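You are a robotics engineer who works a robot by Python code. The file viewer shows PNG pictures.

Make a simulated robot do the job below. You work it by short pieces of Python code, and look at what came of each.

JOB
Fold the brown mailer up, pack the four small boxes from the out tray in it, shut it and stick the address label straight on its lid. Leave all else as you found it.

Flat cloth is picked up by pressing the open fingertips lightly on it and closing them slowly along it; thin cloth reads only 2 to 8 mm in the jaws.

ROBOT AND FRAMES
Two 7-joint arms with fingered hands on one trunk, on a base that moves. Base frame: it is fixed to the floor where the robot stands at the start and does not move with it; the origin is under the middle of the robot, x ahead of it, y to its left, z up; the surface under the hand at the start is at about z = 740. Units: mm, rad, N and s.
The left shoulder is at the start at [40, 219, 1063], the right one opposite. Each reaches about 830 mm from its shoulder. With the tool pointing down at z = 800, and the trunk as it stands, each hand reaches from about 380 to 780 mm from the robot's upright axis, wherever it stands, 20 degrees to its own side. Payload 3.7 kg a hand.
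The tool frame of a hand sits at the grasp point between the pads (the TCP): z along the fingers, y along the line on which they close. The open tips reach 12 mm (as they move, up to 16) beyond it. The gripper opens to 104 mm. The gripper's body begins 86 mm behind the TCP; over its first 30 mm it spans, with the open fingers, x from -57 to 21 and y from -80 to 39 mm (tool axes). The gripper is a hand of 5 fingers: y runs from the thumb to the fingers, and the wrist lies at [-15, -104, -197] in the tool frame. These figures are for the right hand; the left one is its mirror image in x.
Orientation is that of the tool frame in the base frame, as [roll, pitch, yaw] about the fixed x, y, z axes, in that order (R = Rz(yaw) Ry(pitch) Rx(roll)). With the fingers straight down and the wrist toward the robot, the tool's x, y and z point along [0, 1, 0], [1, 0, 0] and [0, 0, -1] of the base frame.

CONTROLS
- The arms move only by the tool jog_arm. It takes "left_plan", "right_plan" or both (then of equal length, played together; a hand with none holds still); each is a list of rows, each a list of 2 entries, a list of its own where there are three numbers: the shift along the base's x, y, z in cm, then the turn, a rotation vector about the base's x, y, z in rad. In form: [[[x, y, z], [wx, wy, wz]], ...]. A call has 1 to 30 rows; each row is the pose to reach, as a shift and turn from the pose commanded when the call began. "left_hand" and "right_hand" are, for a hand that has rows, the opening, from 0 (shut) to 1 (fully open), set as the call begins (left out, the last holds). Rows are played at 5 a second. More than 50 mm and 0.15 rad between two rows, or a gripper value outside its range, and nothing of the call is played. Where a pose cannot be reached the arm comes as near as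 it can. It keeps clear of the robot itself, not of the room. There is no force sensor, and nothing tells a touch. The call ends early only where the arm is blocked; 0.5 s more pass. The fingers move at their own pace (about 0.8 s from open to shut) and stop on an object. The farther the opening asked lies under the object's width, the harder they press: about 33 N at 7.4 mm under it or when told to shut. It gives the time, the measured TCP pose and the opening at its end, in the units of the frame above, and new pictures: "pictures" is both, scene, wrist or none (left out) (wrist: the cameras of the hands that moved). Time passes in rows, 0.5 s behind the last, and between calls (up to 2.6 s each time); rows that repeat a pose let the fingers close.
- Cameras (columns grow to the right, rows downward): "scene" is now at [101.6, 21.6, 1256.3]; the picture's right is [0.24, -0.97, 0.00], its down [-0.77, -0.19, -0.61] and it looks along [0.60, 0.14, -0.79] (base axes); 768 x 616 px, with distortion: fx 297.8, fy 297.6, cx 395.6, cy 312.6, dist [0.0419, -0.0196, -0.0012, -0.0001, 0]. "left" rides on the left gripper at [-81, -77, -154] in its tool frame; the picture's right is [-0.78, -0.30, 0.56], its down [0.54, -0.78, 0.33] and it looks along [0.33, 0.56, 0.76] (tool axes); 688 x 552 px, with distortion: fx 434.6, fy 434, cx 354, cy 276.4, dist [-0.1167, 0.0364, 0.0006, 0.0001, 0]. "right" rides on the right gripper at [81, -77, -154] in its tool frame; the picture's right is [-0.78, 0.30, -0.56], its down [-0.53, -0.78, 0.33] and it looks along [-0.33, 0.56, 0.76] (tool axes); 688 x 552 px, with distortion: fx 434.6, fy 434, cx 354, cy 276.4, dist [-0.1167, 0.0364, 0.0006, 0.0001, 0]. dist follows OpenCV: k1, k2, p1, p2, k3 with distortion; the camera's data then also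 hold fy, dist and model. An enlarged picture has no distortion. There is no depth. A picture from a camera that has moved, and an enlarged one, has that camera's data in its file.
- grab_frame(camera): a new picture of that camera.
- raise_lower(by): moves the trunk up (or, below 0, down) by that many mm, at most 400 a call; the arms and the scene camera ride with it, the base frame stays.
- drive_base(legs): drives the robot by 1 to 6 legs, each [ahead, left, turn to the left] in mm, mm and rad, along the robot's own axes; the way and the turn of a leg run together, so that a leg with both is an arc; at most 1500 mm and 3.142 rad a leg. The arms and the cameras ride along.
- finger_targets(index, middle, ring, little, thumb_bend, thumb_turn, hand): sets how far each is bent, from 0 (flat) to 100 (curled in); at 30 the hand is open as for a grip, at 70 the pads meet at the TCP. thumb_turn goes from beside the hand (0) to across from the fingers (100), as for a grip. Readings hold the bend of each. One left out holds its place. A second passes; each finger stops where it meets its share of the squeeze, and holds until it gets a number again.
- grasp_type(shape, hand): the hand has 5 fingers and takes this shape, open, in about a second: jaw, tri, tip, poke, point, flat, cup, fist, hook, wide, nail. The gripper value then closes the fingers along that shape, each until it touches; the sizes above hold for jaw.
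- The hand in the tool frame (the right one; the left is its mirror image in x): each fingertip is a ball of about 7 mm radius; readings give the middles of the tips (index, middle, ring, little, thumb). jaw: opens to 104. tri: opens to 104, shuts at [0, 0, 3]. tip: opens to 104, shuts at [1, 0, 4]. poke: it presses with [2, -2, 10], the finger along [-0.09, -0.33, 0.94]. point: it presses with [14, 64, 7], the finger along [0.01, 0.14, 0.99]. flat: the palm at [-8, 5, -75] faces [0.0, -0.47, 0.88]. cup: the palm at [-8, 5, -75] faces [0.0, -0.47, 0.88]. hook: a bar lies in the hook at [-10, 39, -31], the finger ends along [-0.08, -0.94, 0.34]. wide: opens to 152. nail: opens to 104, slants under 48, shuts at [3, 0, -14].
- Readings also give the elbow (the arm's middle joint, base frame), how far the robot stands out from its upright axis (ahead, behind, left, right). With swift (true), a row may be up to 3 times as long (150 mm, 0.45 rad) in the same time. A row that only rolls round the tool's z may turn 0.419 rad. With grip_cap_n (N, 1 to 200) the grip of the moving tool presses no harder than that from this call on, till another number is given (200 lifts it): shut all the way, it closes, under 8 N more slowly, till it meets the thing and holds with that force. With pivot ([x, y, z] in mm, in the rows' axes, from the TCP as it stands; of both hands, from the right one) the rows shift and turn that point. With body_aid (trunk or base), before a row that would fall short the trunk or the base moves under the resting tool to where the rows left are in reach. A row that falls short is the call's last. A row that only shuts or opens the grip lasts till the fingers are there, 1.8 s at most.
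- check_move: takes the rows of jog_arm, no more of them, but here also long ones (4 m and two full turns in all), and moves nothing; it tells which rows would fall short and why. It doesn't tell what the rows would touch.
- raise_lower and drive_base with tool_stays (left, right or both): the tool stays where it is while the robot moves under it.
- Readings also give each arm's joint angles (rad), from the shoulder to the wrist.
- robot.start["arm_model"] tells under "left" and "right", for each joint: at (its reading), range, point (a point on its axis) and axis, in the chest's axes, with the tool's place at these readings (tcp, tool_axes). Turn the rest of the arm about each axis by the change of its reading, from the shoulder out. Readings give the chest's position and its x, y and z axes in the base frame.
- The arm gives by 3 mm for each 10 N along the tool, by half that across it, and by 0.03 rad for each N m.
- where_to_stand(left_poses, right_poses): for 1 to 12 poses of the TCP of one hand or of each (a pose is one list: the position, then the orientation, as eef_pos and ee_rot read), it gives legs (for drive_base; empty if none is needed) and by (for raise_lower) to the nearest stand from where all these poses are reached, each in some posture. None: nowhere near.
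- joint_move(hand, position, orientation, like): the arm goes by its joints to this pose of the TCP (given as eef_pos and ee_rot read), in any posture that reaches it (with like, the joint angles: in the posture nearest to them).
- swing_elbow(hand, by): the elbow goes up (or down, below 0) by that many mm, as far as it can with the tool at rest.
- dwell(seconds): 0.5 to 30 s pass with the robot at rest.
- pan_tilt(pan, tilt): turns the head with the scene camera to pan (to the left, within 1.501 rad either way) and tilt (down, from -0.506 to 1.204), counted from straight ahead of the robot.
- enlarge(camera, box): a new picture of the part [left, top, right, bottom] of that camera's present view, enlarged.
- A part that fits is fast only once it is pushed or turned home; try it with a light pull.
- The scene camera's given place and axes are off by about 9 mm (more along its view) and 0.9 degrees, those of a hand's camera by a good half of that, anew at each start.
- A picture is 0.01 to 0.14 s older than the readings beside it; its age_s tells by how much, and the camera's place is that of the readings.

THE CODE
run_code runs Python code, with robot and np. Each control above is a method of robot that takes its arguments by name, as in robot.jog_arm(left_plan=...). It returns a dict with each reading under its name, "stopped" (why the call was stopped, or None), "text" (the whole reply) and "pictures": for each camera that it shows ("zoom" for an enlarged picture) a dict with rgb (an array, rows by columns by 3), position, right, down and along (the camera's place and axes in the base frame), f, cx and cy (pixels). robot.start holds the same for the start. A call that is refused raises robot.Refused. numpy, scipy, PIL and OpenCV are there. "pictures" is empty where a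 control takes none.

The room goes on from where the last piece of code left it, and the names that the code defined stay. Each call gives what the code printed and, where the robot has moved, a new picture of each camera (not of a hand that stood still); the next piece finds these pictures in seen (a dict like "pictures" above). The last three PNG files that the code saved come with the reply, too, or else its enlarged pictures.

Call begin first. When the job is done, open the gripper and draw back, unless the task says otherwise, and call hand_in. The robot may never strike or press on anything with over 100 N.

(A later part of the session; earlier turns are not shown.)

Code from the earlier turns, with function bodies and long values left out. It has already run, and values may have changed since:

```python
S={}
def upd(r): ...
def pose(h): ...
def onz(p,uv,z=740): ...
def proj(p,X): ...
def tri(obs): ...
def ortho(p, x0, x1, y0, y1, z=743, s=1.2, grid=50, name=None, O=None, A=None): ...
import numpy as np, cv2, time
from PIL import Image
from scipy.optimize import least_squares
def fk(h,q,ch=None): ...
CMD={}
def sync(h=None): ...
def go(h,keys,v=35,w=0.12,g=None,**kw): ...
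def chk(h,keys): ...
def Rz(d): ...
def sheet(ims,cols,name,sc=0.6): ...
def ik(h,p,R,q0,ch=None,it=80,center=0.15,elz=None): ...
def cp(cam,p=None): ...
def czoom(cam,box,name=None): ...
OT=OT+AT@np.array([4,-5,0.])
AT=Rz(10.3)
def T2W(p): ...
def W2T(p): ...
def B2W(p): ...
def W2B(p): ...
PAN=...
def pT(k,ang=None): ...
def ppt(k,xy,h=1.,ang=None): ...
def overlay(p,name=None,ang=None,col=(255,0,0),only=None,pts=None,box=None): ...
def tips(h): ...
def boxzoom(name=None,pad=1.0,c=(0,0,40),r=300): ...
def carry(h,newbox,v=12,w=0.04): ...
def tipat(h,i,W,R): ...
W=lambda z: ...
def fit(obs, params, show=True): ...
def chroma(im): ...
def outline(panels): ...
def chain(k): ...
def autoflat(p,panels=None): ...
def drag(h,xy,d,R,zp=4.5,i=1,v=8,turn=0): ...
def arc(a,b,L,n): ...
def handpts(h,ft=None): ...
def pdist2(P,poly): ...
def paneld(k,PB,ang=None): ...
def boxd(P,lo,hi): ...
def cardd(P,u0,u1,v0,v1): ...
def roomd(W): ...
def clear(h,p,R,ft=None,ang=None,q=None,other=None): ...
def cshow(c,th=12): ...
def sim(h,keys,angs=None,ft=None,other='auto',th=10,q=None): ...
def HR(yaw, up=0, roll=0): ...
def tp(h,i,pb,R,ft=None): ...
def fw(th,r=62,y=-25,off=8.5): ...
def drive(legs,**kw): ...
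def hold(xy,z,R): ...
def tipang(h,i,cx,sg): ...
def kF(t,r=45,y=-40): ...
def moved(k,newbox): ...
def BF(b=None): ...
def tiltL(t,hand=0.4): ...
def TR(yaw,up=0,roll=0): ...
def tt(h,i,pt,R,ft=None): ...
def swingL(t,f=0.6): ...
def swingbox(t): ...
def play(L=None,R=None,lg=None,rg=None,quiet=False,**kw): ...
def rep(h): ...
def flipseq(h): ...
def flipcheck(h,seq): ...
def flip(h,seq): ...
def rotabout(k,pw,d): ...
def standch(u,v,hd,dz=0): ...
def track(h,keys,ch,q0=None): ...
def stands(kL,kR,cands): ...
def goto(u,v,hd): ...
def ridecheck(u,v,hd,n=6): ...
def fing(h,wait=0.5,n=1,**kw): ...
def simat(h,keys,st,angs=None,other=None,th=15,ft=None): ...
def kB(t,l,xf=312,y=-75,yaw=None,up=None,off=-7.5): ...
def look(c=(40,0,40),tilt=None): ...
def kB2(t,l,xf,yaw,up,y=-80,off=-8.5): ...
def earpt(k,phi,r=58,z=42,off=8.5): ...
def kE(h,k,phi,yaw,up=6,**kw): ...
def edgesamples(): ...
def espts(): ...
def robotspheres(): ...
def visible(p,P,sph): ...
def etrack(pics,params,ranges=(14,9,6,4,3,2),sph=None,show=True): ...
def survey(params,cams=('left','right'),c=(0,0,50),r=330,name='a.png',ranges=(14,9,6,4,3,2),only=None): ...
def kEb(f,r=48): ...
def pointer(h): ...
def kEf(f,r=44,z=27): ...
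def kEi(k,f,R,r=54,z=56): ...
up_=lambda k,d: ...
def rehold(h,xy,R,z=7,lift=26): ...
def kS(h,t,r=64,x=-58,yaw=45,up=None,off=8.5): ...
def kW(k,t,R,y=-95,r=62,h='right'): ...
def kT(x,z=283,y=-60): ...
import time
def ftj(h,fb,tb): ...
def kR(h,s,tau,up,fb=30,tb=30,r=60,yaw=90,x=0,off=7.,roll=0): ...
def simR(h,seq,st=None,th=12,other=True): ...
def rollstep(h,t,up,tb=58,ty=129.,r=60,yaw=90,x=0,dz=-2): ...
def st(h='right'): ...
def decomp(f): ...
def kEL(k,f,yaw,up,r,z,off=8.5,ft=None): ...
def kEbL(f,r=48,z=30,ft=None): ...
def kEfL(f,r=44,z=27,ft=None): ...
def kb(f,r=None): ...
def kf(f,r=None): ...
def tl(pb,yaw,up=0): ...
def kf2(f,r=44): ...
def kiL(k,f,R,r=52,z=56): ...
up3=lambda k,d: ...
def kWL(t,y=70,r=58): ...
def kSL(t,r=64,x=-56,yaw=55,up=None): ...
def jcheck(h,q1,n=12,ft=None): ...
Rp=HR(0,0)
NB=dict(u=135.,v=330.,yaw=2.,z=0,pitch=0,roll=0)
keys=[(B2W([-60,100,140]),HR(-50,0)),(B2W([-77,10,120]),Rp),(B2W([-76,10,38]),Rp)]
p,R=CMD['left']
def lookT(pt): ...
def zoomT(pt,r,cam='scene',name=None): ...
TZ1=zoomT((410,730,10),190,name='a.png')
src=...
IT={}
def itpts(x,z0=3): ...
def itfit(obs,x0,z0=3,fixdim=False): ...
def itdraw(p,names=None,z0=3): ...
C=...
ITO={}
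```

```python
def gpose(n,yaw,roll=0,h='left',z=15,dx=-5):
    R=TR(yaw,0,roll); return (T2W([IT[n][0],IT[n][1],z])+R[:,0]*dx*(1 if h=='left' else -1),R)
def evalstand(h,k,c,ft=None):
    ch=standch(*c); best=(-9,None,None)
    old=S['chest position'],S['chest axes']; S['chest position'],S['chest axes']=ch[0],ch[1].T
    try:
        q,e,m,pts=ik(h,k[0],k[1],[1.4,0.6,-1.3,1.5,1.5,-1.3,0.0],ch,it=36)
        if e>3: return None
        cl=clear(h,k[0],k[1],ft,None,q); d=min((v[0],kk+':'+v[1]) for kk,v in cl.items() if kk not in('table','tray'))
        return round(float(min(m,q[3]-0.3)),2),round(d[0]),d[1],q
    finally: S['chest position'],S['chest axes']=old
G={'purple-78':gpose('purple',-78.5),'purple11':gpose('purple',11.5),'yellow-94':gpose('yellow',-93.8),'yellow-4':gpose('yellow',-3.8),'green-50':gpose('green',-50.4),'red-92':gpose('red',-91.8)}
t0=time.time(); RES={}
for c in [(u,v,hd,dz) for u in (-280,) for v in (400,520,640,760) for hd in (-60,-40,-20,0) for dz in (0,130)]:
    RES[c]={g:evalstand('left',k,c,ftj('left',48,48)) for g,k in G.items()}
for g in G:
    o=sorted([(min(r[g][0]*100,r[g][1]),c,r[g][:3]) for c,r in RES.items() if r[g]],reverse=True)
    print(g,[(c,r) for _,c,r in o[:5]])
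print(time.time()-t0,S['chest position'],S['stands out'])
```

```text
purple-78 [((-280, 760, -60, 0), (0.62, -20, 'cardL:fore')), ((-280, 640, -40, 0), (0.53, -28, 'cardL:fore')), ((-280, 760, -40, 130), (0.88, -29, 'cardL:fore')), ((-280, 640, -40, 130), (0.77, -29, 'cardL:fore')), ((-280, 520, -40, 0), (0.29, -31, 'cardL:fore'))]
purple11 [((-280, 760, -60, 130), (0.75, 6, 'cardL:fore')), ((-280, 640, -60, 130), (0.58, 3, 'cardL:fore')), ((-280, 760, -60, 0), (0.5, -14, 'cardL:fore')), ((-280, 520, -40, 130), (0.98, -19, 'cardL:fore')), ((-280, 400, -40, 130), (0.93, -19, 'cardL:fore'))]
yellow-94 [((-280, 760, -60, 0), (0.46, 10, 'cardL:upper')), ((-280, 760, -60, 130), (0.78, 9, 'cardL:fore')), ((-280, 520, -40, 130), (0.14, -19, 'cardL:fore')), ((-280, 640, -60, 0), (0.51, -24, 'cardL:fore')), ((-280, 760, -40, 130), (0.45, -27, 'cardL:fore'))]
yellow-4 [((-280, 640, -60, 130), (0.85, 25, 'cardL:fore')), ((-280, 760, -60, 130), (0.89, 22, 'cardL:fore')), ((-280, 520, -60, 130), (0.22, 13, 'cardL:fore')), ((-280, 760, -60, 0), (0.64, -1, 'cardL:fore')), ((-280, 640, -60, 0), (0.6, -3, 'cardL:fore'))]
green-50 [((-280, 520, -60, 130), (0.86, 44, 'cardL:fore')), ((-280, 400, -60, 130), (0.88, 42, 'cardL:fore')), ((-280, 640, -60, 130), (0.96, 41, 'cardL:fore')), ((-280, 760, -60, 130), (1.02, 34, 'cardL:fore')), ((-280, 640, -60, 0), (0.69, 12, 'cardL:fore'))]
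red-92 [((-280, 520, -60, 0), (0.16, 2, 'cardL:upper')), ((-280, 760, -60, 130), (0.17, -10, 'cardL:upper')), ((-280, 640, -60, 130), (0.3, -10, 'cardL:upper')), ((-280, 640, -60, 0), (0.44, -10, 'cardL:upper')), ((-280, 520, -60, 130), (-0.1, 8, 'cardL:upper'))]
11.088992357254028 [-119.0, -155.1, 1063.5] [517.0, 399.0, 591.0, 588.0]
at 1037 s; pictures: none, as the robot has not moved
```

```python
def evalstand(h,k,c,ft=None,elz=None,skip=('table','tray')):
    ch=standch(*c)
    old=S['chest position'],S['chest axes']; S['chest position'],S['chest axes']=ch[0],ch[1].T
    try:
        q,e,m,pts=ik(h,k[0],k[1],[1.6,0.7,-1.3,1.5,1.5,-1.3,0.0],ch,it=40,elz=elz)
        if e>3: return None
        cl=clear(h,k[0],k[1],ft,None,q); d=min((v[0],kk+':'+v[1]) for kk,v in cl.items() if kk not in skip)
        return round(float(min(m,q[3]-0.3)),2),round(d[0]),d[1],q,pts
    finally: S['chest position'],S['chest axes']=old
GR={n+str(int(y)):gpose(n,y,h='right') for n,y in (('purple',101.5),('purple',11.5),('yellow',86.2),('yellow',-3.8),('green',129.6),('green',39.6),('red',88.2))}
t0=time.time(); RES2={}
for c in [(u,v,hd,dz) for u in (-280,) for v in (520,640,760,880) for hd in (20,40,60,80) for dz in (0,130)]:
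    RES2[c]={g:evalstand('right',k,c,ftj('right',48,48)) for g,k in GR.items()}
for g in GR:
    o=sorted([(min(r[g][0]*100,r[g][1]),c,r[g][:3]) for c,r in RES2.items() if r[g]],reverse=True)
    print(g,[(c,r) for _,c,r in o[:5]])
print(time.time()-t0)
```

```text
purple101 [((-280, 760, 60, 130), (0.81, 55, 'cardL:fore')), ((-280, 760, 60, 0), (0.5, 38, 'tuck:upper')), ((-280, 760, 40, 130), (0.56, 25, 'cardL:fore')), ((-280, 880, 40, 0), (0.74, 24, 'cardL:fore')), ((-280, 760, 80, 0), (0.3, 24, 'dL:upper'))]
purple11 [((-280, 640, 80, 130), (0.79, 20, 'cardL:fore')), ((-280, 760, 80, 130), (0.5, 19, 'cardL:fore')), ((-280, 520, 80, 130), (1.0, 16, 'cardL:fore')), ((-280, 640, 80, 0), (0.54, 12, 'cardL:fore')), ((-280, 520, 80, 0), (0.79, 10, 'tuck:upper'))]
yellow86 [((-280, 880, 20, 0), (0.44, 33, 'dL:fore')), ((-280, 880, 60, 0), (0.5, 32, 'dL:fore')), ((-280, 760, 40, 130), (0.63, 29, 'dL:fore')), ((-280, 880, 40, 130), (0.53, 28, 'cardL:fore')), ((-280, 880, 40, 0), (0.73, 25, 'dL:fore'))]
yellow-3 [((-280, 640, 80, 130), (0.67, 37, 'cardL:fore')), ((-280, 520, 80, 130), (0.97, 36, 'cardL:fore')), ((-280, 760, 80, 130), (0.34, 33, 'cardL:fore')), ((-280, 640, 80, 0), (0.57, 26, 'cardL:fore')), ((-280, 880, 60, 130), (0.7, 24, 'cardL:fore'))]
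green129 [((-280, 760, 60, 130), (0.37, 63, 'tuck:upper')), ((-280, 760, 60, 0), (0.38, 25, 'tuck:upper')), ((-280, 760, 80, 130), (0.26, 22, 'cardL:upper')), ((-280, 760, 80, 0), (0.28, 20, 'dL:fore')), ((-280, 880, 40, 0), (0.18, 26, 'cardL:upper'))]
green39 [((-280, 880, 60, 130), (0.86, 59, 'cardL:cam')), ((-280, 520, 80, 130), (0.72, 58, 'dL:fore')), ((-280, 880, 40, 130), (0.58, 35, 'dL:fore')), ((-280, 640, 60, 130), (0.88, 27, 'tuck:fore')), ((-280, 640, 80, 0), (0.27, 22, 'tuck:fore'))]
red88 [((-280, 640, 80, 130), (0.31, 23, 'tuck:upper')), ((-280, 760, 60, 0), (0.34, 14, 'tuck:upper')), ((-280, 760, 60, 130), (0.09, 59, 'wall:wrist')), ((-280, 760, 80, 0), (0.32, 5, 'dL:fore')), ((-280, 640, 60, 130), (0.4, -17, 'tuck:upper'))]
12.746990442276001
at 1037 s; pictures: none, as the robot has not moved
```

```python
GR={'purple':gpose('purple',101.5,h='right'),'yellow':gpose('yellow',86.2,h='right'),'green':gpose('green',129.6,h='right'),'red':gpose('red',88.2,-6,h='right')}
t0=time.time(); RES3={}
for c in [(u,v,hd,dz) for u in (-280,) for v in (700,750,800) for hd in (50,60,70) for dz in (50,90,130)]:
    RES3[c]={g:evalstand('right',k,c,ftj('right',48,48)) for g,k in GR.items()}
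o=sorted([(min([min(x[0]*130,x[1]) if x else -99 for x in r.values()]),c) for c,r in RES3.items()],reverse=True)
for s,c in o[:6]: print(c,{g:(x[:3] if x else None) for g,x in RES3[c].items()})
c=o[0][1]
for g,x in RES3[c].items(): print(g,x[3].round(2),'elbow',W2T(x[4][3]).round(),'wrist',W2T(x[4][5]).round())
print(time.time()-t0)
```

```text
(-280, 750, 60, 130) {'purple': (0.85, 57, 'cardL:fore'), 'yellow': (0.34, 66, 'tuck:upper'), 'green': (0.39, 56, 'tuck:upper'), 'red': (0.42, 32, 'tuck:fore')}
(-280, 750, 50, 130) {'purple': (0.75, 44, 'cardL:fore'), 'yellow': (0.78, 28, 'tuck:upper'), 'green': (0.26, 55, 'tuck:upper'), 'red': (0.33, 29, 'tuck:fore')}
(-280, 800, 50, 90) {'purple': (0.89, 42, 'cardL:fore'), 'yellow': (0.63, 44, 'tuck:upper'), 'green': (0.36, 52, 'dL:fore'), 'red': (0.38, 27, 'dL:fore')}
(-280, 800, 50, 50) {'purple': (0.8, 45, 'tuck:upper'), 'yellow': (0.43, 44, 'tuck:upper'), 'green': (0.42, 42, 'dL:fore'), 'red': (0.51, 24, 'tuck:fore')}
(-280, 800, 70, 90) {'purple': (0.17, 26, 'cardL:fore'), 'yellow': (0.29, 33, 'dL:fore'), 'green': (0.25, 36, 'cardL:upper'), 'red': (0.36, 34, 'dL:fore')}
(-280, 800, 50, 130) {'purple': (0.78, 31, 'cardL:fore'), 'yellow': (0.76, 47, 'dL:fore'), 'green': (0.12, 50, 'cardL:upper'), 'red': (0.15, 51, 'dL:fore')}
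purple [-0.   1.2 -0.2  1.2  2.  -0.9 -1.4] elbow [192. 539. 332.] wrist [402. 705. 212.]
yellow [-0.4  1.4 -0.2  1.2  2.5 -0.7 -1.5] elbow [196. 511. 388.] wrist [401. 626. 212.]
green [-0.1  1.2 -0.1  0.7  2.  -1.5 -2.2] elbow [190. 536. 331.] wrist [456. 570. 212.]
red [-0.3  1.1  0.3  0.7  2.  -1.1 -1.7] elbow [169. 515. 315.] wrist [444. 527. 212.]
6.4447314739227295
at 1037 s; pictures: none, as the robot has not moved
```

```python
Rp=HR(0,0)
keys=[(B2W([-130,120,140]),HR(-15,0)),(B2W([-76,10,120]),Rp),(B2W([-76,10,38]),Rp)]
go('left',keys,v=25,w=0.09,quiet=True)
play(L=[CMD['left']]*9,lg=0.0,grip_cap_n=14,quiet=True)
look()
survey(['u','v','yaw'],cams=('left',),name=None)
p,R=CMD['right']; go('right',[(T2W([-40,-60,260]),TR(40,0))],v=30)
carry('left',dict(u=135.,v=237.,yaw=0.,z=0,pitch=0,roll=0),v=7,w=0.02)
play(L=[CMD['left']]*6,lg=0.35,grip_cap_n=200,quiet=True)
p,R=CMD['left']
go('left',[(p+[0,0,90],R),(T2W([-20,430,170]),TR(-20,0)),(T2W([-70,600,130]),TR(-25,0))],v=25)
pics=survey(['u','v','yaw','F','B','lid'],cams=('left','right'))
```

```text
{'u': 134.7, 'v': 335.8, 'yaw': 5.9}
right B [-214.6 -374.5  261.9] err [-0.1  1.2  1.9] rot 0.3 w 97.7 q 1.36 1.47 -0.86 1.80 1.88 -1.44 -0.32
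left B [-81.9 -80.4  38.6] err [ 0.4 -0.5  0.6] rot 0.5 w 0.0 q 1.38 0.10 -1.60 1.54 0.74 -1.42 1.46
left B [-203.   364.5  130.9] err [2.  1.5 0.9] rot 0.6 w 37.6 q 1.33 1.52 -1.31 2.35 1.29 -1.00 0.49
{'u': 133.9, 'v': 240.0, 'yaw': 1.5, 'F': 92.2, 'B': 87.8, 'lid': 0.3}
at 1059 s; pictures: scene, right, left, a.png
```

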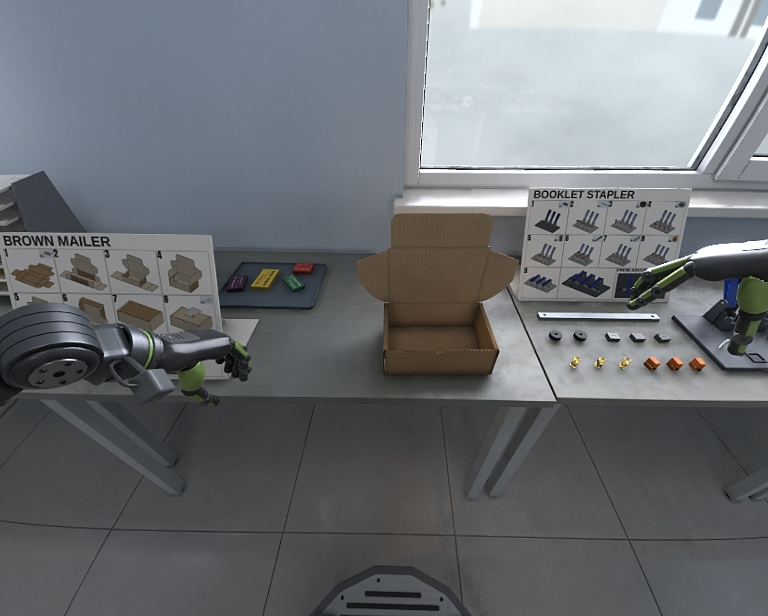

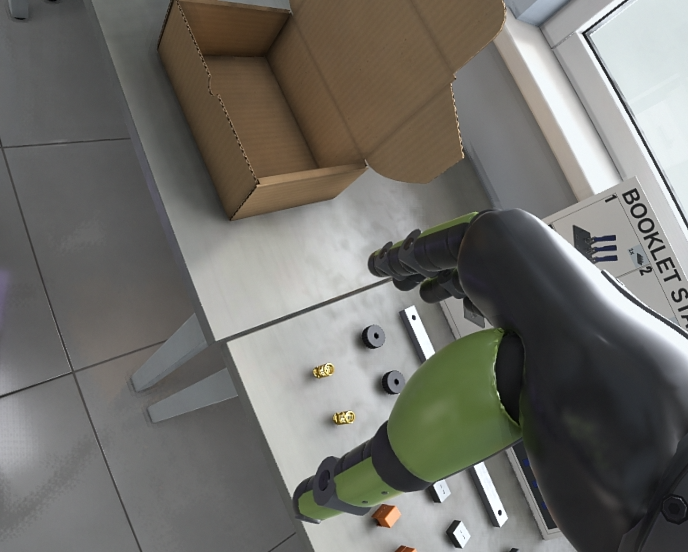

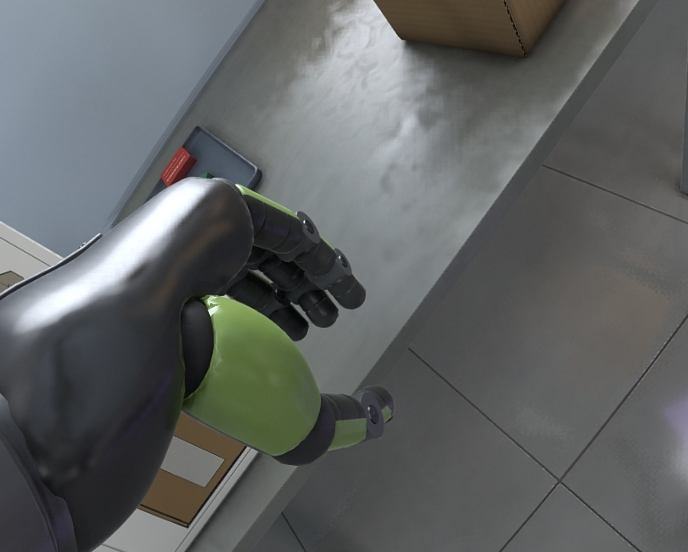

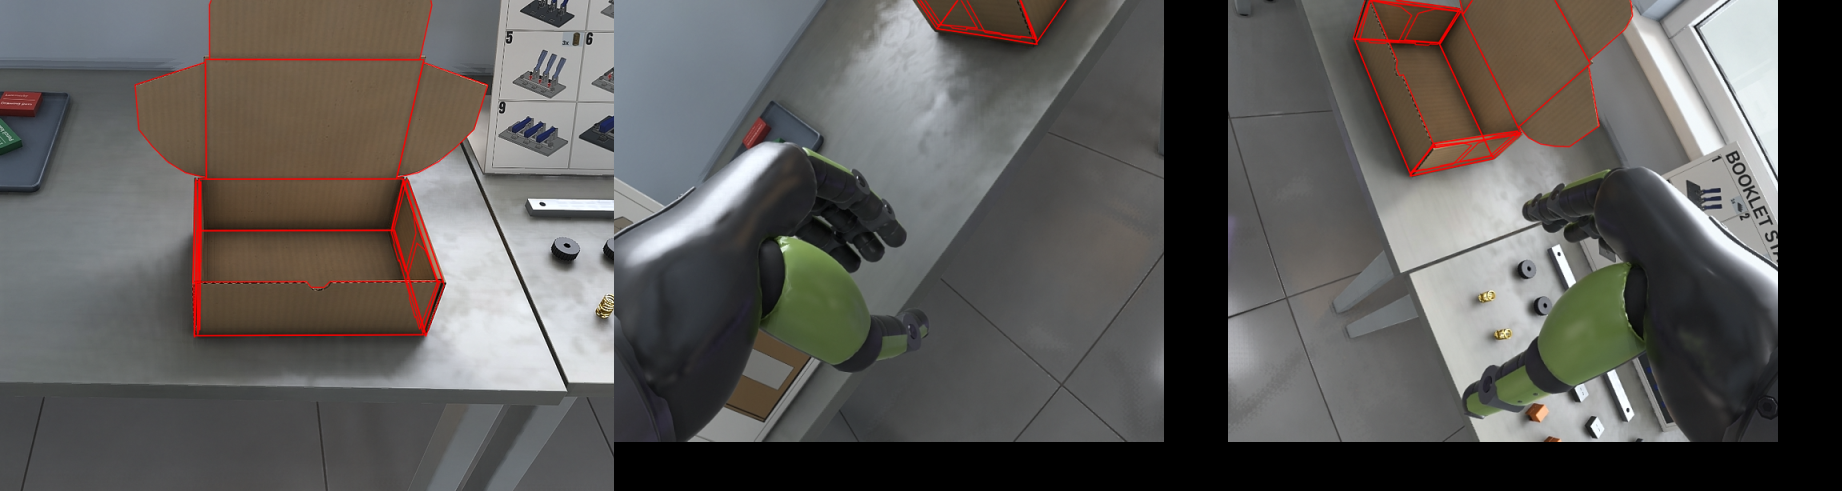

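```python
src='''
def stand():
    x,y,th=S['robot x, y, heading']; t=W2T([x,y,740]); return np.array([t[0],t[1],np.degrees(th)-10.3])
def ride2(path,dz=0,n=8,hands=('left','right')):
    s0=stand(); c0=T2W([s0[0],s0[1],0]); worst={}; cur=s0; body={}
    for h in hands:
        nme,P,r=handpts(h); p,R=pose(h); _,_,pts,_=fk(h,S[h+'_joint angles'])
        body[h]=(np.vstack([P@R.T+p,np.linspace(pts[3],pts[5],10),np.linspace(pts[2],pts[3],6)]),np.r_[r,[50]*10,[58]*6])
    for tg in path:
        tg=np.array(tg,float)
        for t in np.linspace(0,1,n):
            s=cur+(tg-cur)*t
            for h,(Wp,r) in body.items():
                W=(Wp-c0)@Rz(s[2]-s0[2]).T+T2W([s[0],s[1],dz]); ds=roomd(W); PB=W2B(W)
                for k in PAN: ds[k]=paneld(k,PB)
                for k,d in ds.items(): worst[h+' '+k]=min(worst.get(h+' '+k,1e9),(d-r).min())
        cur=tg
    w=sorted((round(v),k) for k,v in worst.items()); print('ride',w[:4]); return w[0][0]
def turn(hd): return drive([[0,0,float(np.radians(hd-stand()[2]))]])
def slide(u,v):
    s=stand(); d=Rz(-s[2])@np.array([u-s[0],v-s[1],0]); return drive([[float(d[0]),float(d[1]),0]])
def trunk(z):
    r=upd(robot.raise_lower(by=float(z-S['chest position'][2]))); sync(); print('chest',S['chest position'],r['stopped'])
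'''
exec(src); open('lib10.py','a').write(src)
k=(T2W([-150,-130,250]),TR(35,0)); sim('right',[k]); go('right',[k],v=30,g=0.62)
s=stand(); print(s)
ride2([(s[0],s[1],58),(-285,760,58)],dz=125)
```

```text
0 e0 m0.59 
right B [-294.5 -361.5  253.4] err [-1.2  1.2  3.4] rot 0.4 w 55.1 q 1.34 1.94 -0.98 1.92 2.13 -1.34 -0.56
[-450.7  328.    -0.3]
ride [(106, 'right cardL'), (112, 'right tuck'), (169, 'right lid'), (171, 'right dL')]
at 1063 s; pictures: scene, right
```

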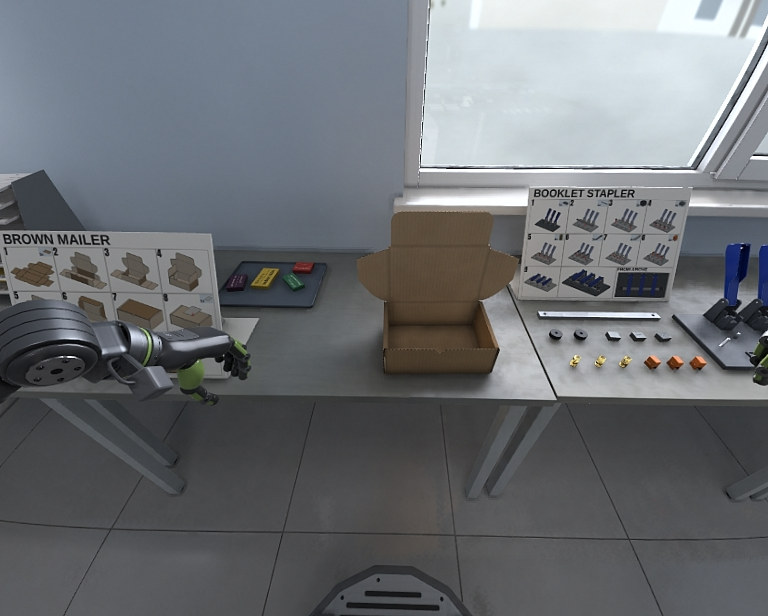

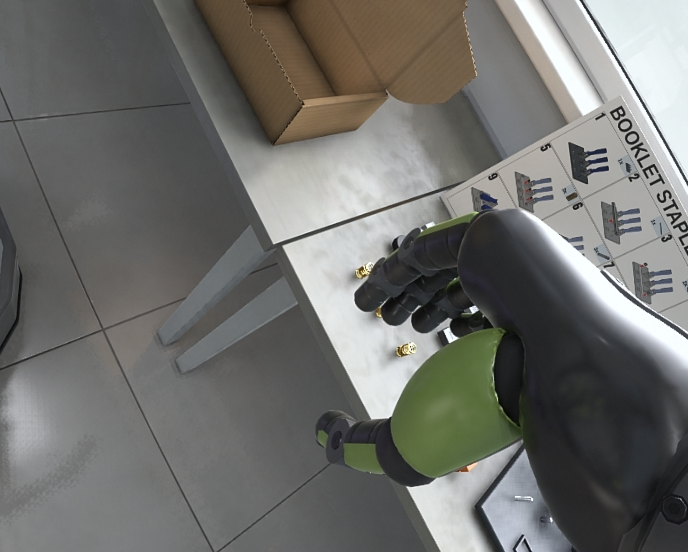

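```python
trunk(1190)
upd(robot.pan_tilt(pan=0.0,tilt=0.9))
turn(58)
```

```text
chest [-119.7, -155.8, 1192.0] None
drive None [-449.7  325.3] head 58.1
at 1069 s; pictures: scene, right, left
```

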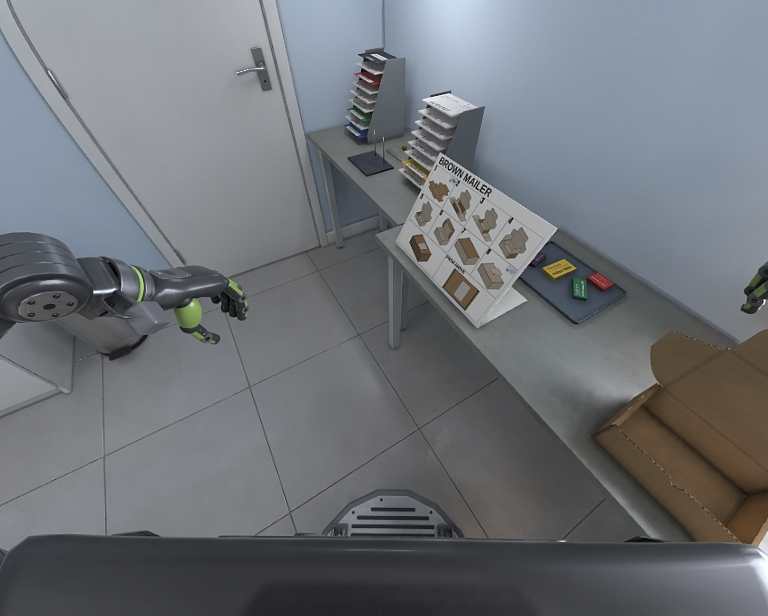

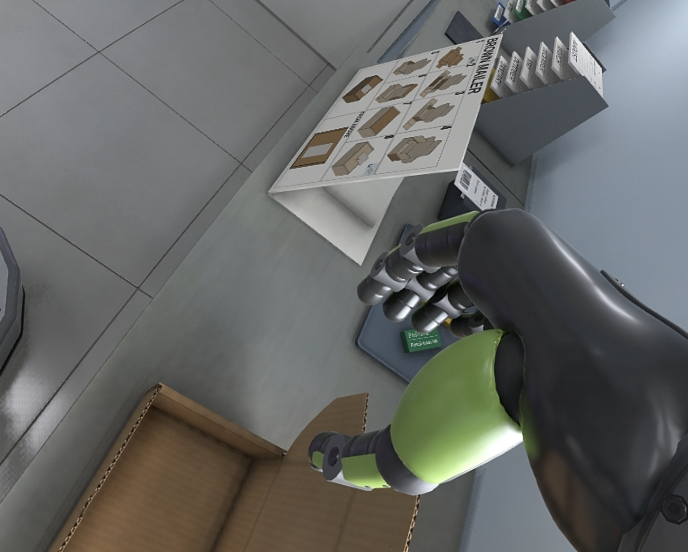

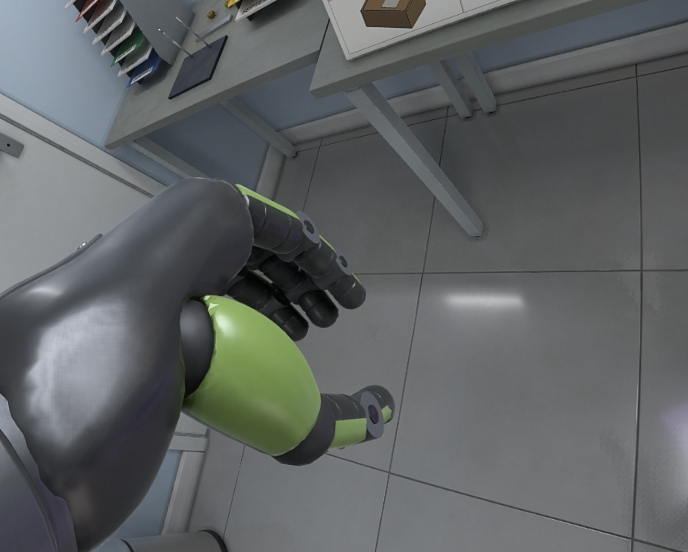

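```python
p=cp('scene')
for n,uv in (('bin',(140,345)),('cab',(72,392)),('cab2',(0,418)),('door',(320,248)),('door2',(190,272)),('leg',(395,347))): print(n,W2T(onz(p,uv,0))[0].round())
upd(robot.pan_tilt(pan=0.9,tilt=0.7)); Image.fromarray(cp('scene')['rgb']).save('a.png')
print(W2T(S['left_elbow']),W2T(pose('left')[0]))
```

```text
bin [-1109.  1862.  -740.]
cab [-1406.  1730.  -740.]
cab2 [-1696.  1751.  -740.]
door [  25. 2128. -740.]
door2 [-794. 2326. -740.]
leg [  56. 1144. -740.]
[-864.5  676.2  448.3] [-483.1  794.7  261.1]
at 1071 s; pictures: scene, a.png
```

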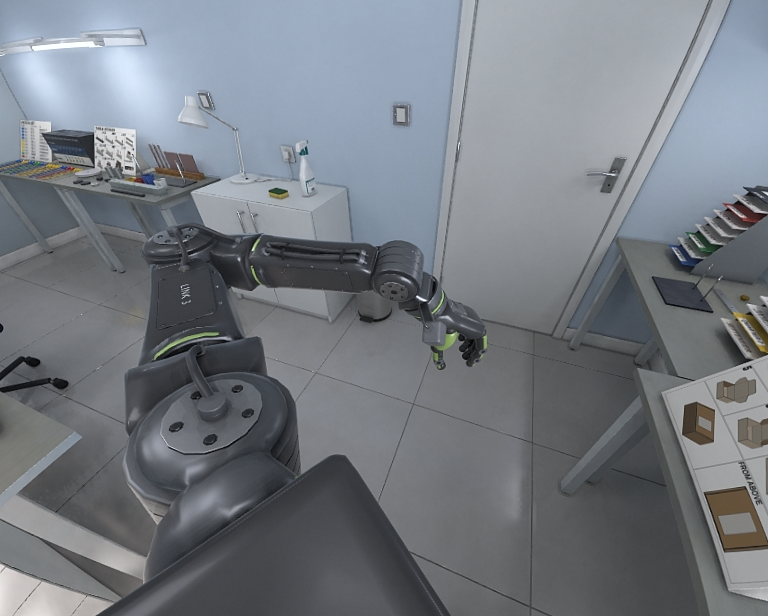

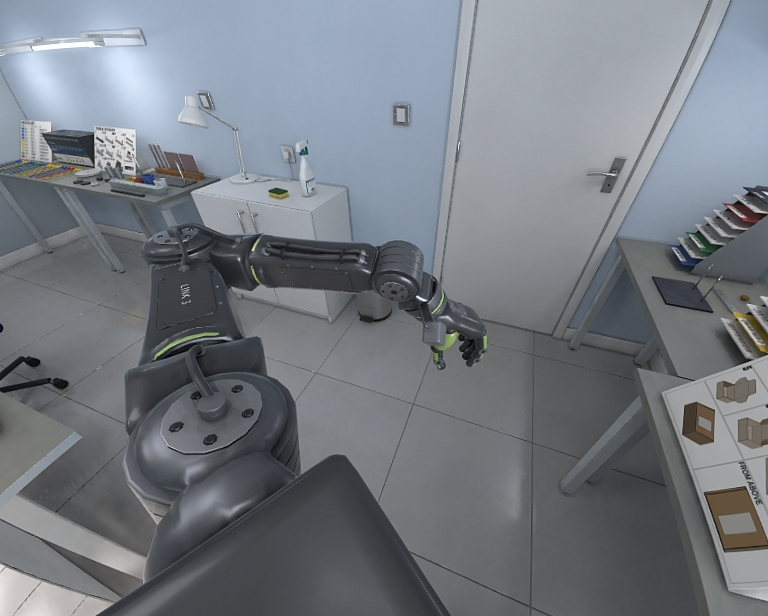

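```python
p=cp('scene'); print('desk corner',W2T(onz(p,(80,438),740))[0].round(),W2T(onz(p,(0,505),740))[0].round())
slide(-290,760)
lookT((400,730,0))
TZ2=zoomT((400,700,10),190)
Image.fromarray(itdraw(TZ2)).save('a.png')
print(W2T(pose('right')[0]),W2T(S['right_elbow']),S['right_joint angles'])
```

```text
desk corner [-1255.   504.     0.] [-1260.   348.     0.]
drive None [-285.9  763.5] head 57.7
[258.8 773.9 383.1] [124.8 438.6 481.9] [1.358, 1.936, -0.988, 1.925, 2.119, -1.344, -0.55]
at 1076 s; pictures: scene, right, left, a.png
```

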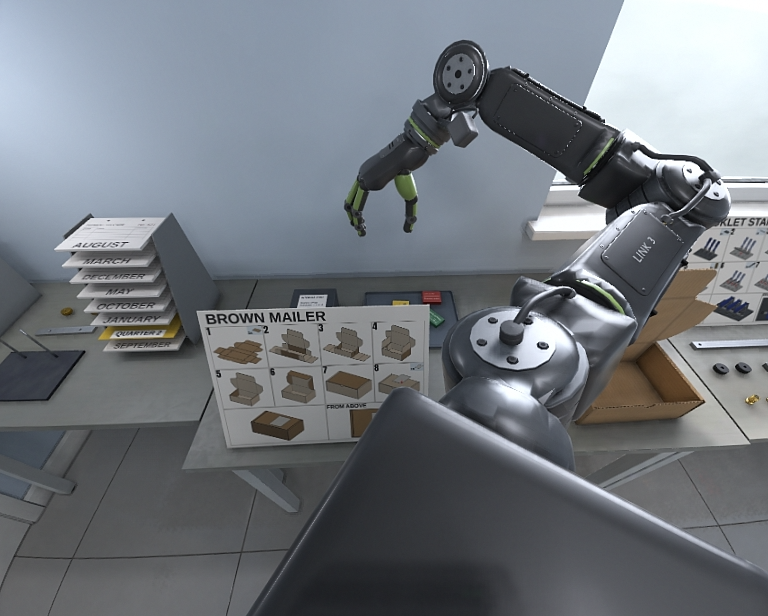

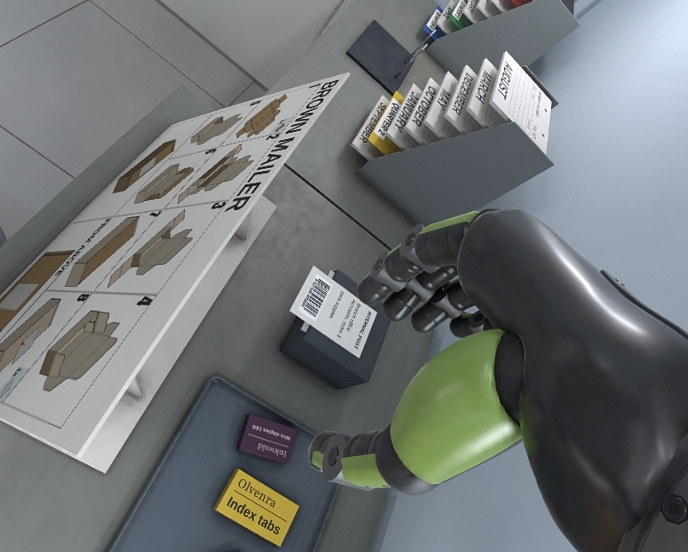

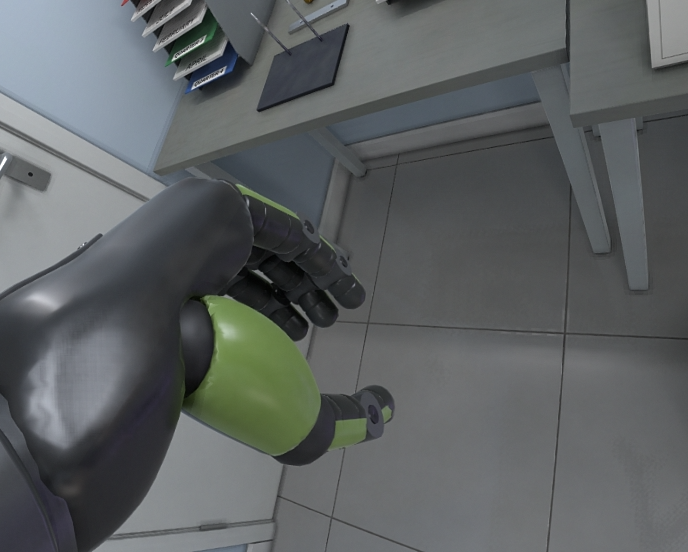

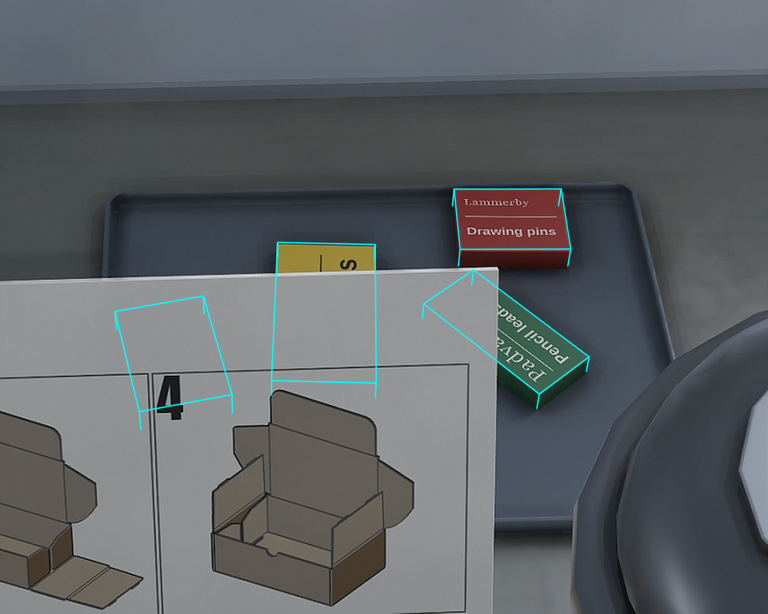

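```python
LZ=[czoom('right',[260,245,410,395]),zoomT((385,950,75),90)]
k=(T2W([350,660,210]),TR(95,0))
sim('right',[(T2W([330,690,330]),TR(95,0)),k]); print(chk('right',[k])[:100])
go('right',[(T2W([330,690,330]),TR(95,0)),k],v=25)
p=cp('right'); LZ.append(p)
ortho(p,250,520,620,1020,z=10,s=2.2,grid=20,name='b.png',O=OT,A=AT)
sheet([LZ[0]['rgb'],LZ[1]['rgb'],itdraw(p)],3,'a.png',sc=0.85)
print(W2T(S['right_elbow']))
```

```text
0 e0 m0.57 
1 e0 m0.58 
every row is in reach
right fingertips at the last pose, as now bent (base frame): [[592.0, 352.0, 9
right B [228.5 416.1 208.4] err [ 1.8  1.8 -1.6] rot 0.3 w 65.2 q 1.40 1.97 -1.64 1.50 2.30 -1.13 -1.34
[117.7 433.9 464.6]
at 1079 s; pictures: scene, right, b.png, a.png
```

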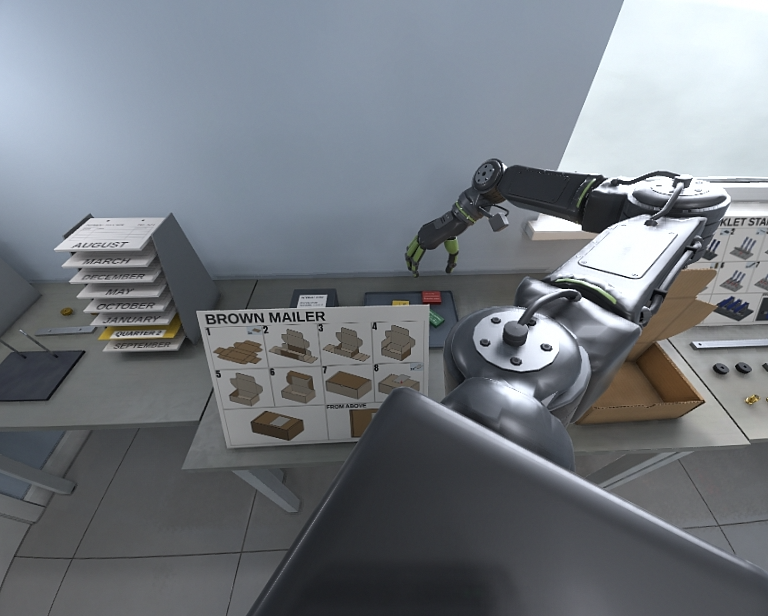

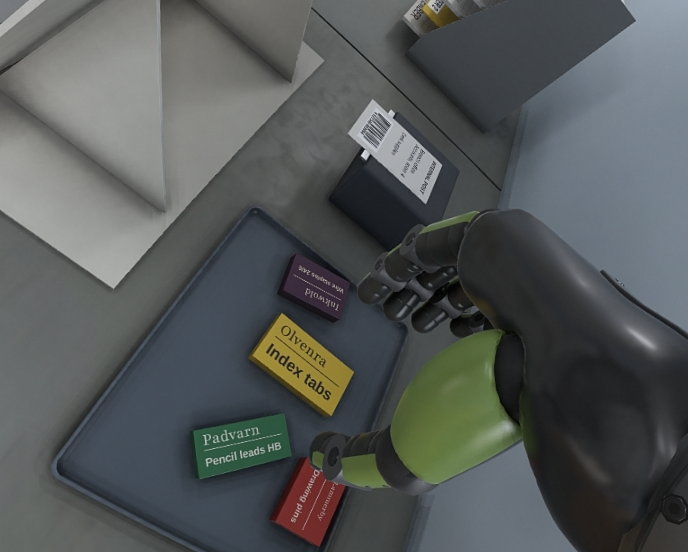

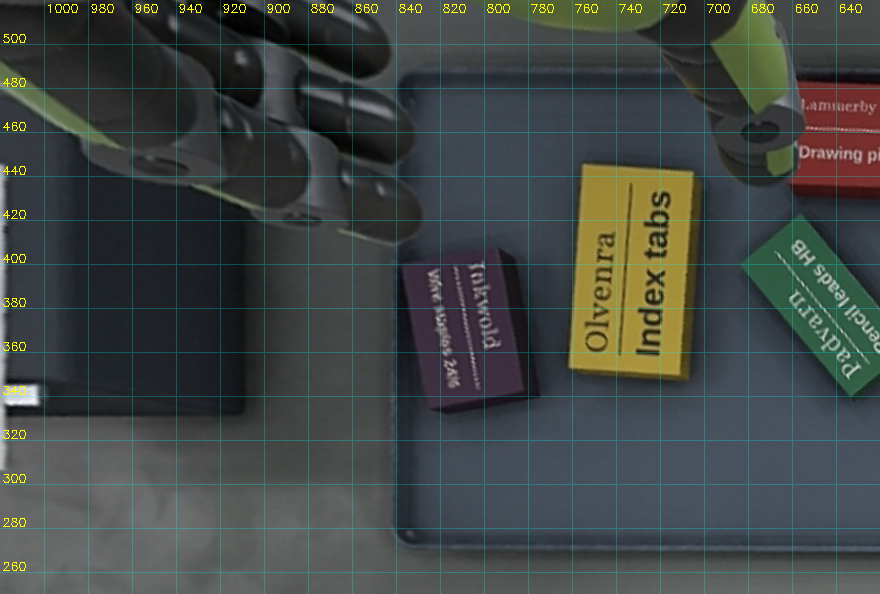

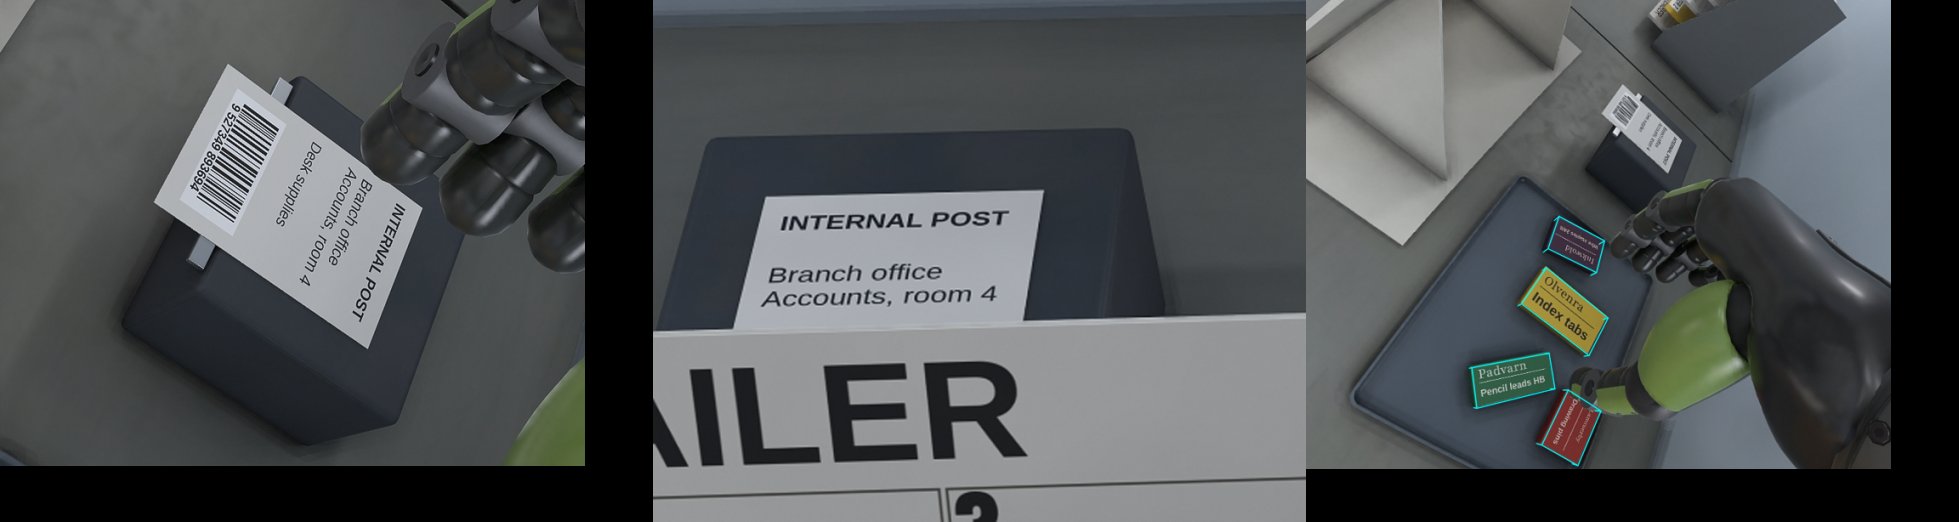

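```python
def upk(k,d): return (k[0]+np.array([0,0,d*1.]),k[1])
def fw_(h,w): b=70-(w+0.)/2.6; return ftj(h,b,b)
def trial(n,yaw,w,roll=0):
    k=gpose(n,yaw,roll,h='right'); print('--',n,yaw)
    sim('right',[upk(k,190),upk(k,80),k],ft=fw_('right',w),th=3); print(chk('right',[upk(k,190),upk(k,80),k]).split('\n')[0][:200])
trial('red',88.2,70); trial('purple',11.5,80); trial('green',39.6,92); trial('green',129.6,50); trial('yellow',-3.8,104); trial('yellow',86.2,64)
```

```text
-- red 88.2
0 e0 m0.52 
1 e27 m0.02 
2 e1 m0.10 tray:-11(middle) table:3(middle)
right hand would fall short: row 3 (row 3: the arm is stretched; short by 8.0 mm and 0.0 rad; the last pose is in reach with the trunk moved by -50.0 mm; with body_aid the robot looks for a place from
-- purple 11.5
0 e0 m0.52 
1 e0 m0.65 cardL:28(wrist)
2 e0 m0.82 tray:-11(middle) cardL:3(fore) table:3(middle)
every row is in reach
-- green 39.6
0 e0 m0.44 
1 e0 m0.63 cardL:29(cam)
2 e0 m0.59 tray:-11(middle) table:3(middle)
every row is in reach
-- green 129.6
0 e0 m0.37 
1 e0 m0.26 
2 e0 m0.51 tray:-11(middle) table:3(middle)
every row is in reach
-- yellow -3.8
0 e0 m0.58 
1 e0 m0.70 
2 e0 m0.87 tray:-11(middle) table:3(middle) cardL:18(fore)
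every row is in reach
-- yellow 86.2
0 e0 m0.69 
1 e0 m0.32 
2 e0 m0.02 tray:-11(middle) table:3(middle)
every row is in reach
at 1079 s; pictures: scene
```

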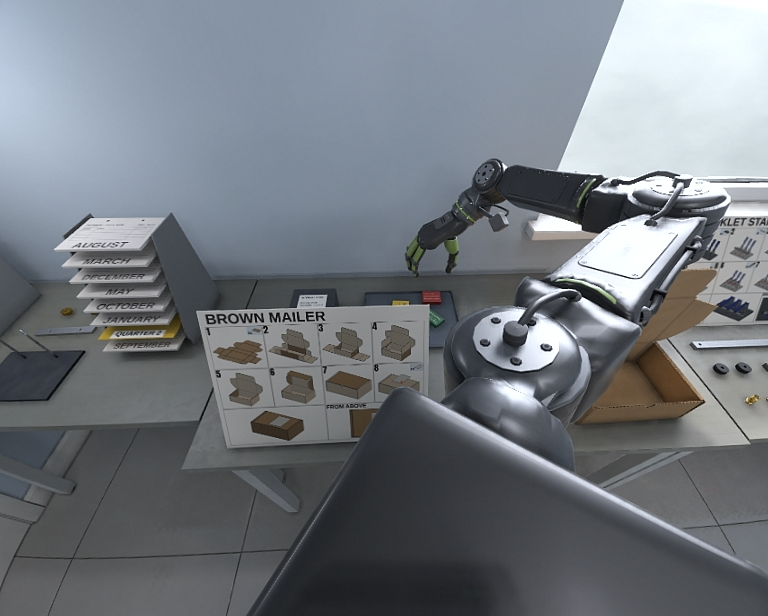

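```python
def triT(obs):
    r=tri(obs); X=r[0] if isinstance(r,tuple) else r
    return W2T(X),[float(np.linalg.norm(proj(p,X)[0]-np.array(uv)).round(1)) for p,uv in obs]
print('card TR',triT([(TZ1,(196,40)),(TZ2,(498,267))]))
s=0.85
L0={'nr':(154/s,202/s),'nl':(228/s,65/s),'fl':(423/s,207/s),'fr':(368/s,349/s)}
L1={'fl':((765-653)/s,197/s),'fr':((1044-653)/s,190/s)}
L2={'nr':(348.5,133),'nl':(373,99),'fl':(442.5,166),'fr':(425,204.5)}
for k in L0:
    o=[(LZ[0],L0[k]),(LZ[2],L2[k])]+([(LZ[1],L1[k])] if k in L1 else [])
    print(k,triT(o))
```

```text
card TR (array([187.5, 692.6, 262.1]), [1.0, 1.1])
nr (array([301.1, 938.4,  75.5]), [0.5, 0.2])
nl (array([ 301.1, 1013.3,   75.5]), [0.2, 0.1])
fl (array([ 415.3, 1014.4,   74.1]), [3.0, 0.5, 3.4])
fr (array([414.5, 937.9,  74.6]), [2.9, 0.7, 2.4])
at 1079 s; pictures: none, as the robot has not moved
```

```python
src='''
def roomd(W):
    P=W2T(W)
    return {'table':boxd(P,(0,-2000,-30),(570,2500,0)),'cardL':np.minimum(np.minimum(cardd(P,30,187,692,1125),boxd(P,(30,692,0),(228,1125,4))),boxd(P,(150,770,0),(190,1050,110))),'cardR':np.minimum(cardd(P,322,490,-440,0),boxd(P,(322,-440,0),(520,0,5))),
      'tray':boxd(P,(270,562,0),(490,842,3)),'parts':boxd(P,(80,-500,0),(280,-38,28)),'wall':575-P[:,0],'sill':boxd(P,(520,-1500,125),(600,350,175)),
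      'disp':boxd(P,(330,908,0),(460,1042,73)),'rack':boxd(P,(240,1225,0),(500,1450,330))}
def armclear(h):
    p,R=pose(h); return cshow(clear(h,p,R,None,None,np.array(S[h+'_joint angles'])),20)
def settle(h,k,n=2,v=6):
    c=np.array(k[0],float)
    for i in range(n):
        go(h,[(c,k[1])],v=v,quiet=True); e=pose(h)[0]-k[0]
        if np.linalg.norm(e)<1.2: break
        c=c-e*0.8
    return c-k[0]
'''
exec(src); open('lib10.py','a').write(src)
trunk(1135)
k=gpose('red',88.2,-3,h='right',z=15.5,dx=-1)
print(W2T(k[0]))
sim('right',[upk(k,120),upk(k,30),k],ft=fw_('right',72),th=3); print(chk('right',[upk(k,120),upk(k,30),k]).split('\n')[0][:200])
go('right',[upk(k,120),upk(k,28)],v=22,g=72/104)
print(W2T(tips('right')).round(1),armclear('right'),S['right_grip_width'])
Image.fromarray(itdraw(cp('right'))).save('a.png')
```

```text
chest [-37.9, 299.7, 1136.6] None
[456.4 631.5  15.4]
0 e0 m0.50 
1 e34 m0.02 tray:30(index)
2 e25 m0.02 tray:0(index)
every row is in reach
right B [331.  382.9  42.8] err [-1.4 -0.2 -0.6] rot 0.7 w 73.5 q 2.95 2.01 -2.56 0.81 1.65 -1.41 -1.54
[[450.9 674.4  38.4]
 [467.4 674.3  39.4]
 [484.3 673.5  44.6]
 [498.  675.1  58.1]
 [453.9 587.2  39.6]] tray:27(index) 73.5
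at 1085 s; pictures: scene, right, left, a.png
```

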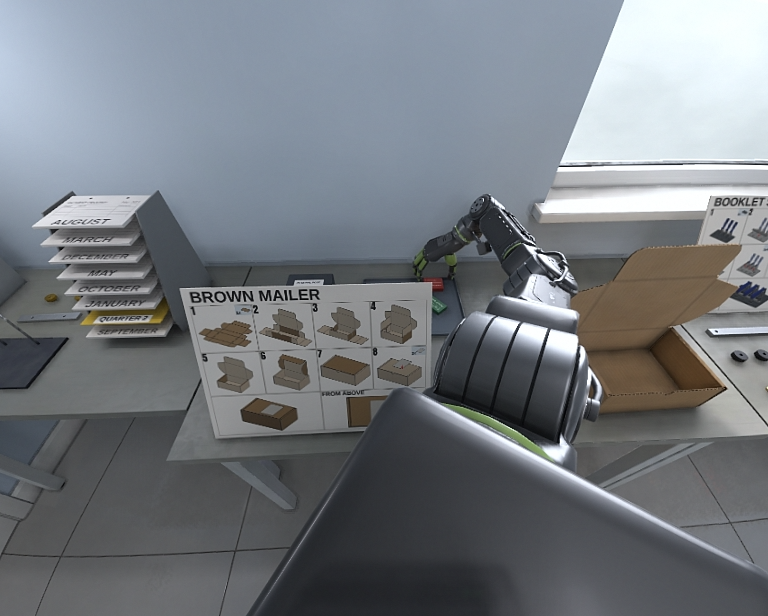

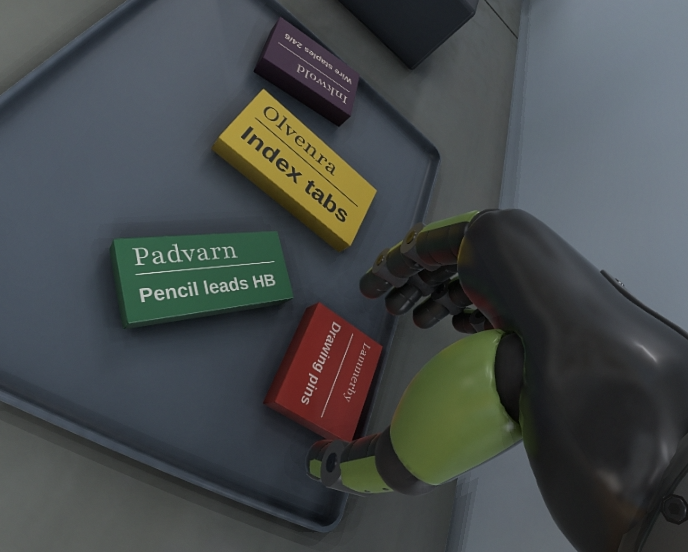

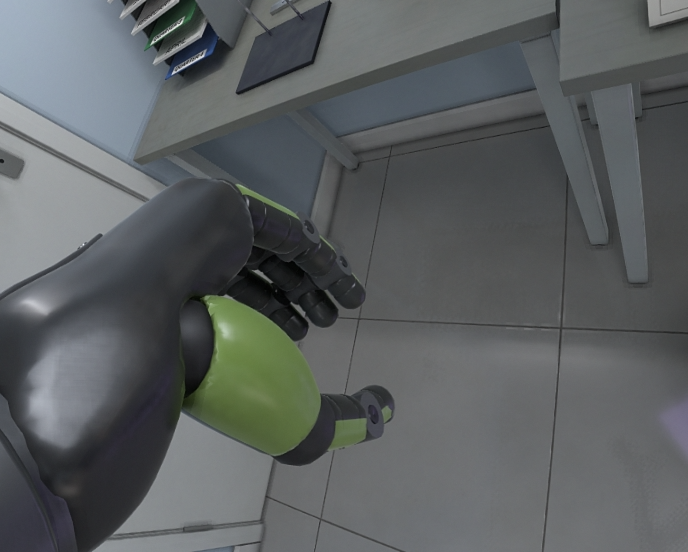

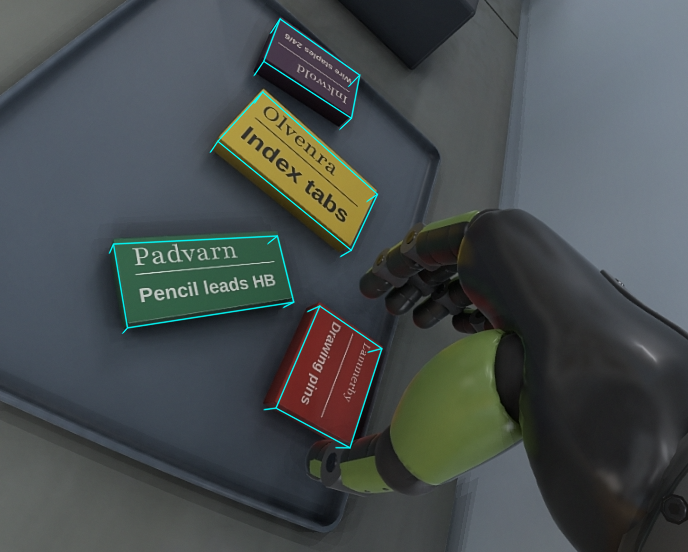

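```python
k=gpose('red',88.2,-3,h='right',z=15.5,dx=5); k=(k[0]+AT@np.array([0,1.,0]),k[1])
go('right',[upk(k,25),upk(k,6)],v=8,quiet=True); go('right',[k],v=3)
print(W2T(tips('right')).round(1))
play(R=[CMD['right']]*8,rg=0.3,grip_cap_n=12); print(W2T(tips('right')).round(1))
HOLD={'red':(pose('right'),IT['red'].copy())}
go('right',[upk(k,15),upk(k,50)],v=8)
```

```text
NOT RUN: right hand would fall short: row 1, 2, 3, 4 (row 1: joint 1, 3 at its end (1 is at the shoulder); short by 9.0 mm and 0.0 rad; another posture of the arm reaches the last pose; with body_aid the robot looks for a place from which the rows are in reach)
Traceback (most recent call last):
  File "code174", line 2, in <module>
    go('right',[upk(k,25),upk(k,6)],v=8,quiet=True); go('right',[k],v=3)
    ~~^^^^^^^^^^^^^^^^^^^^^^^^^^^^^^^^^^^^^^^^^^^^^
RuntimeError: would fall short
at 1085 s; pictures: scene
```

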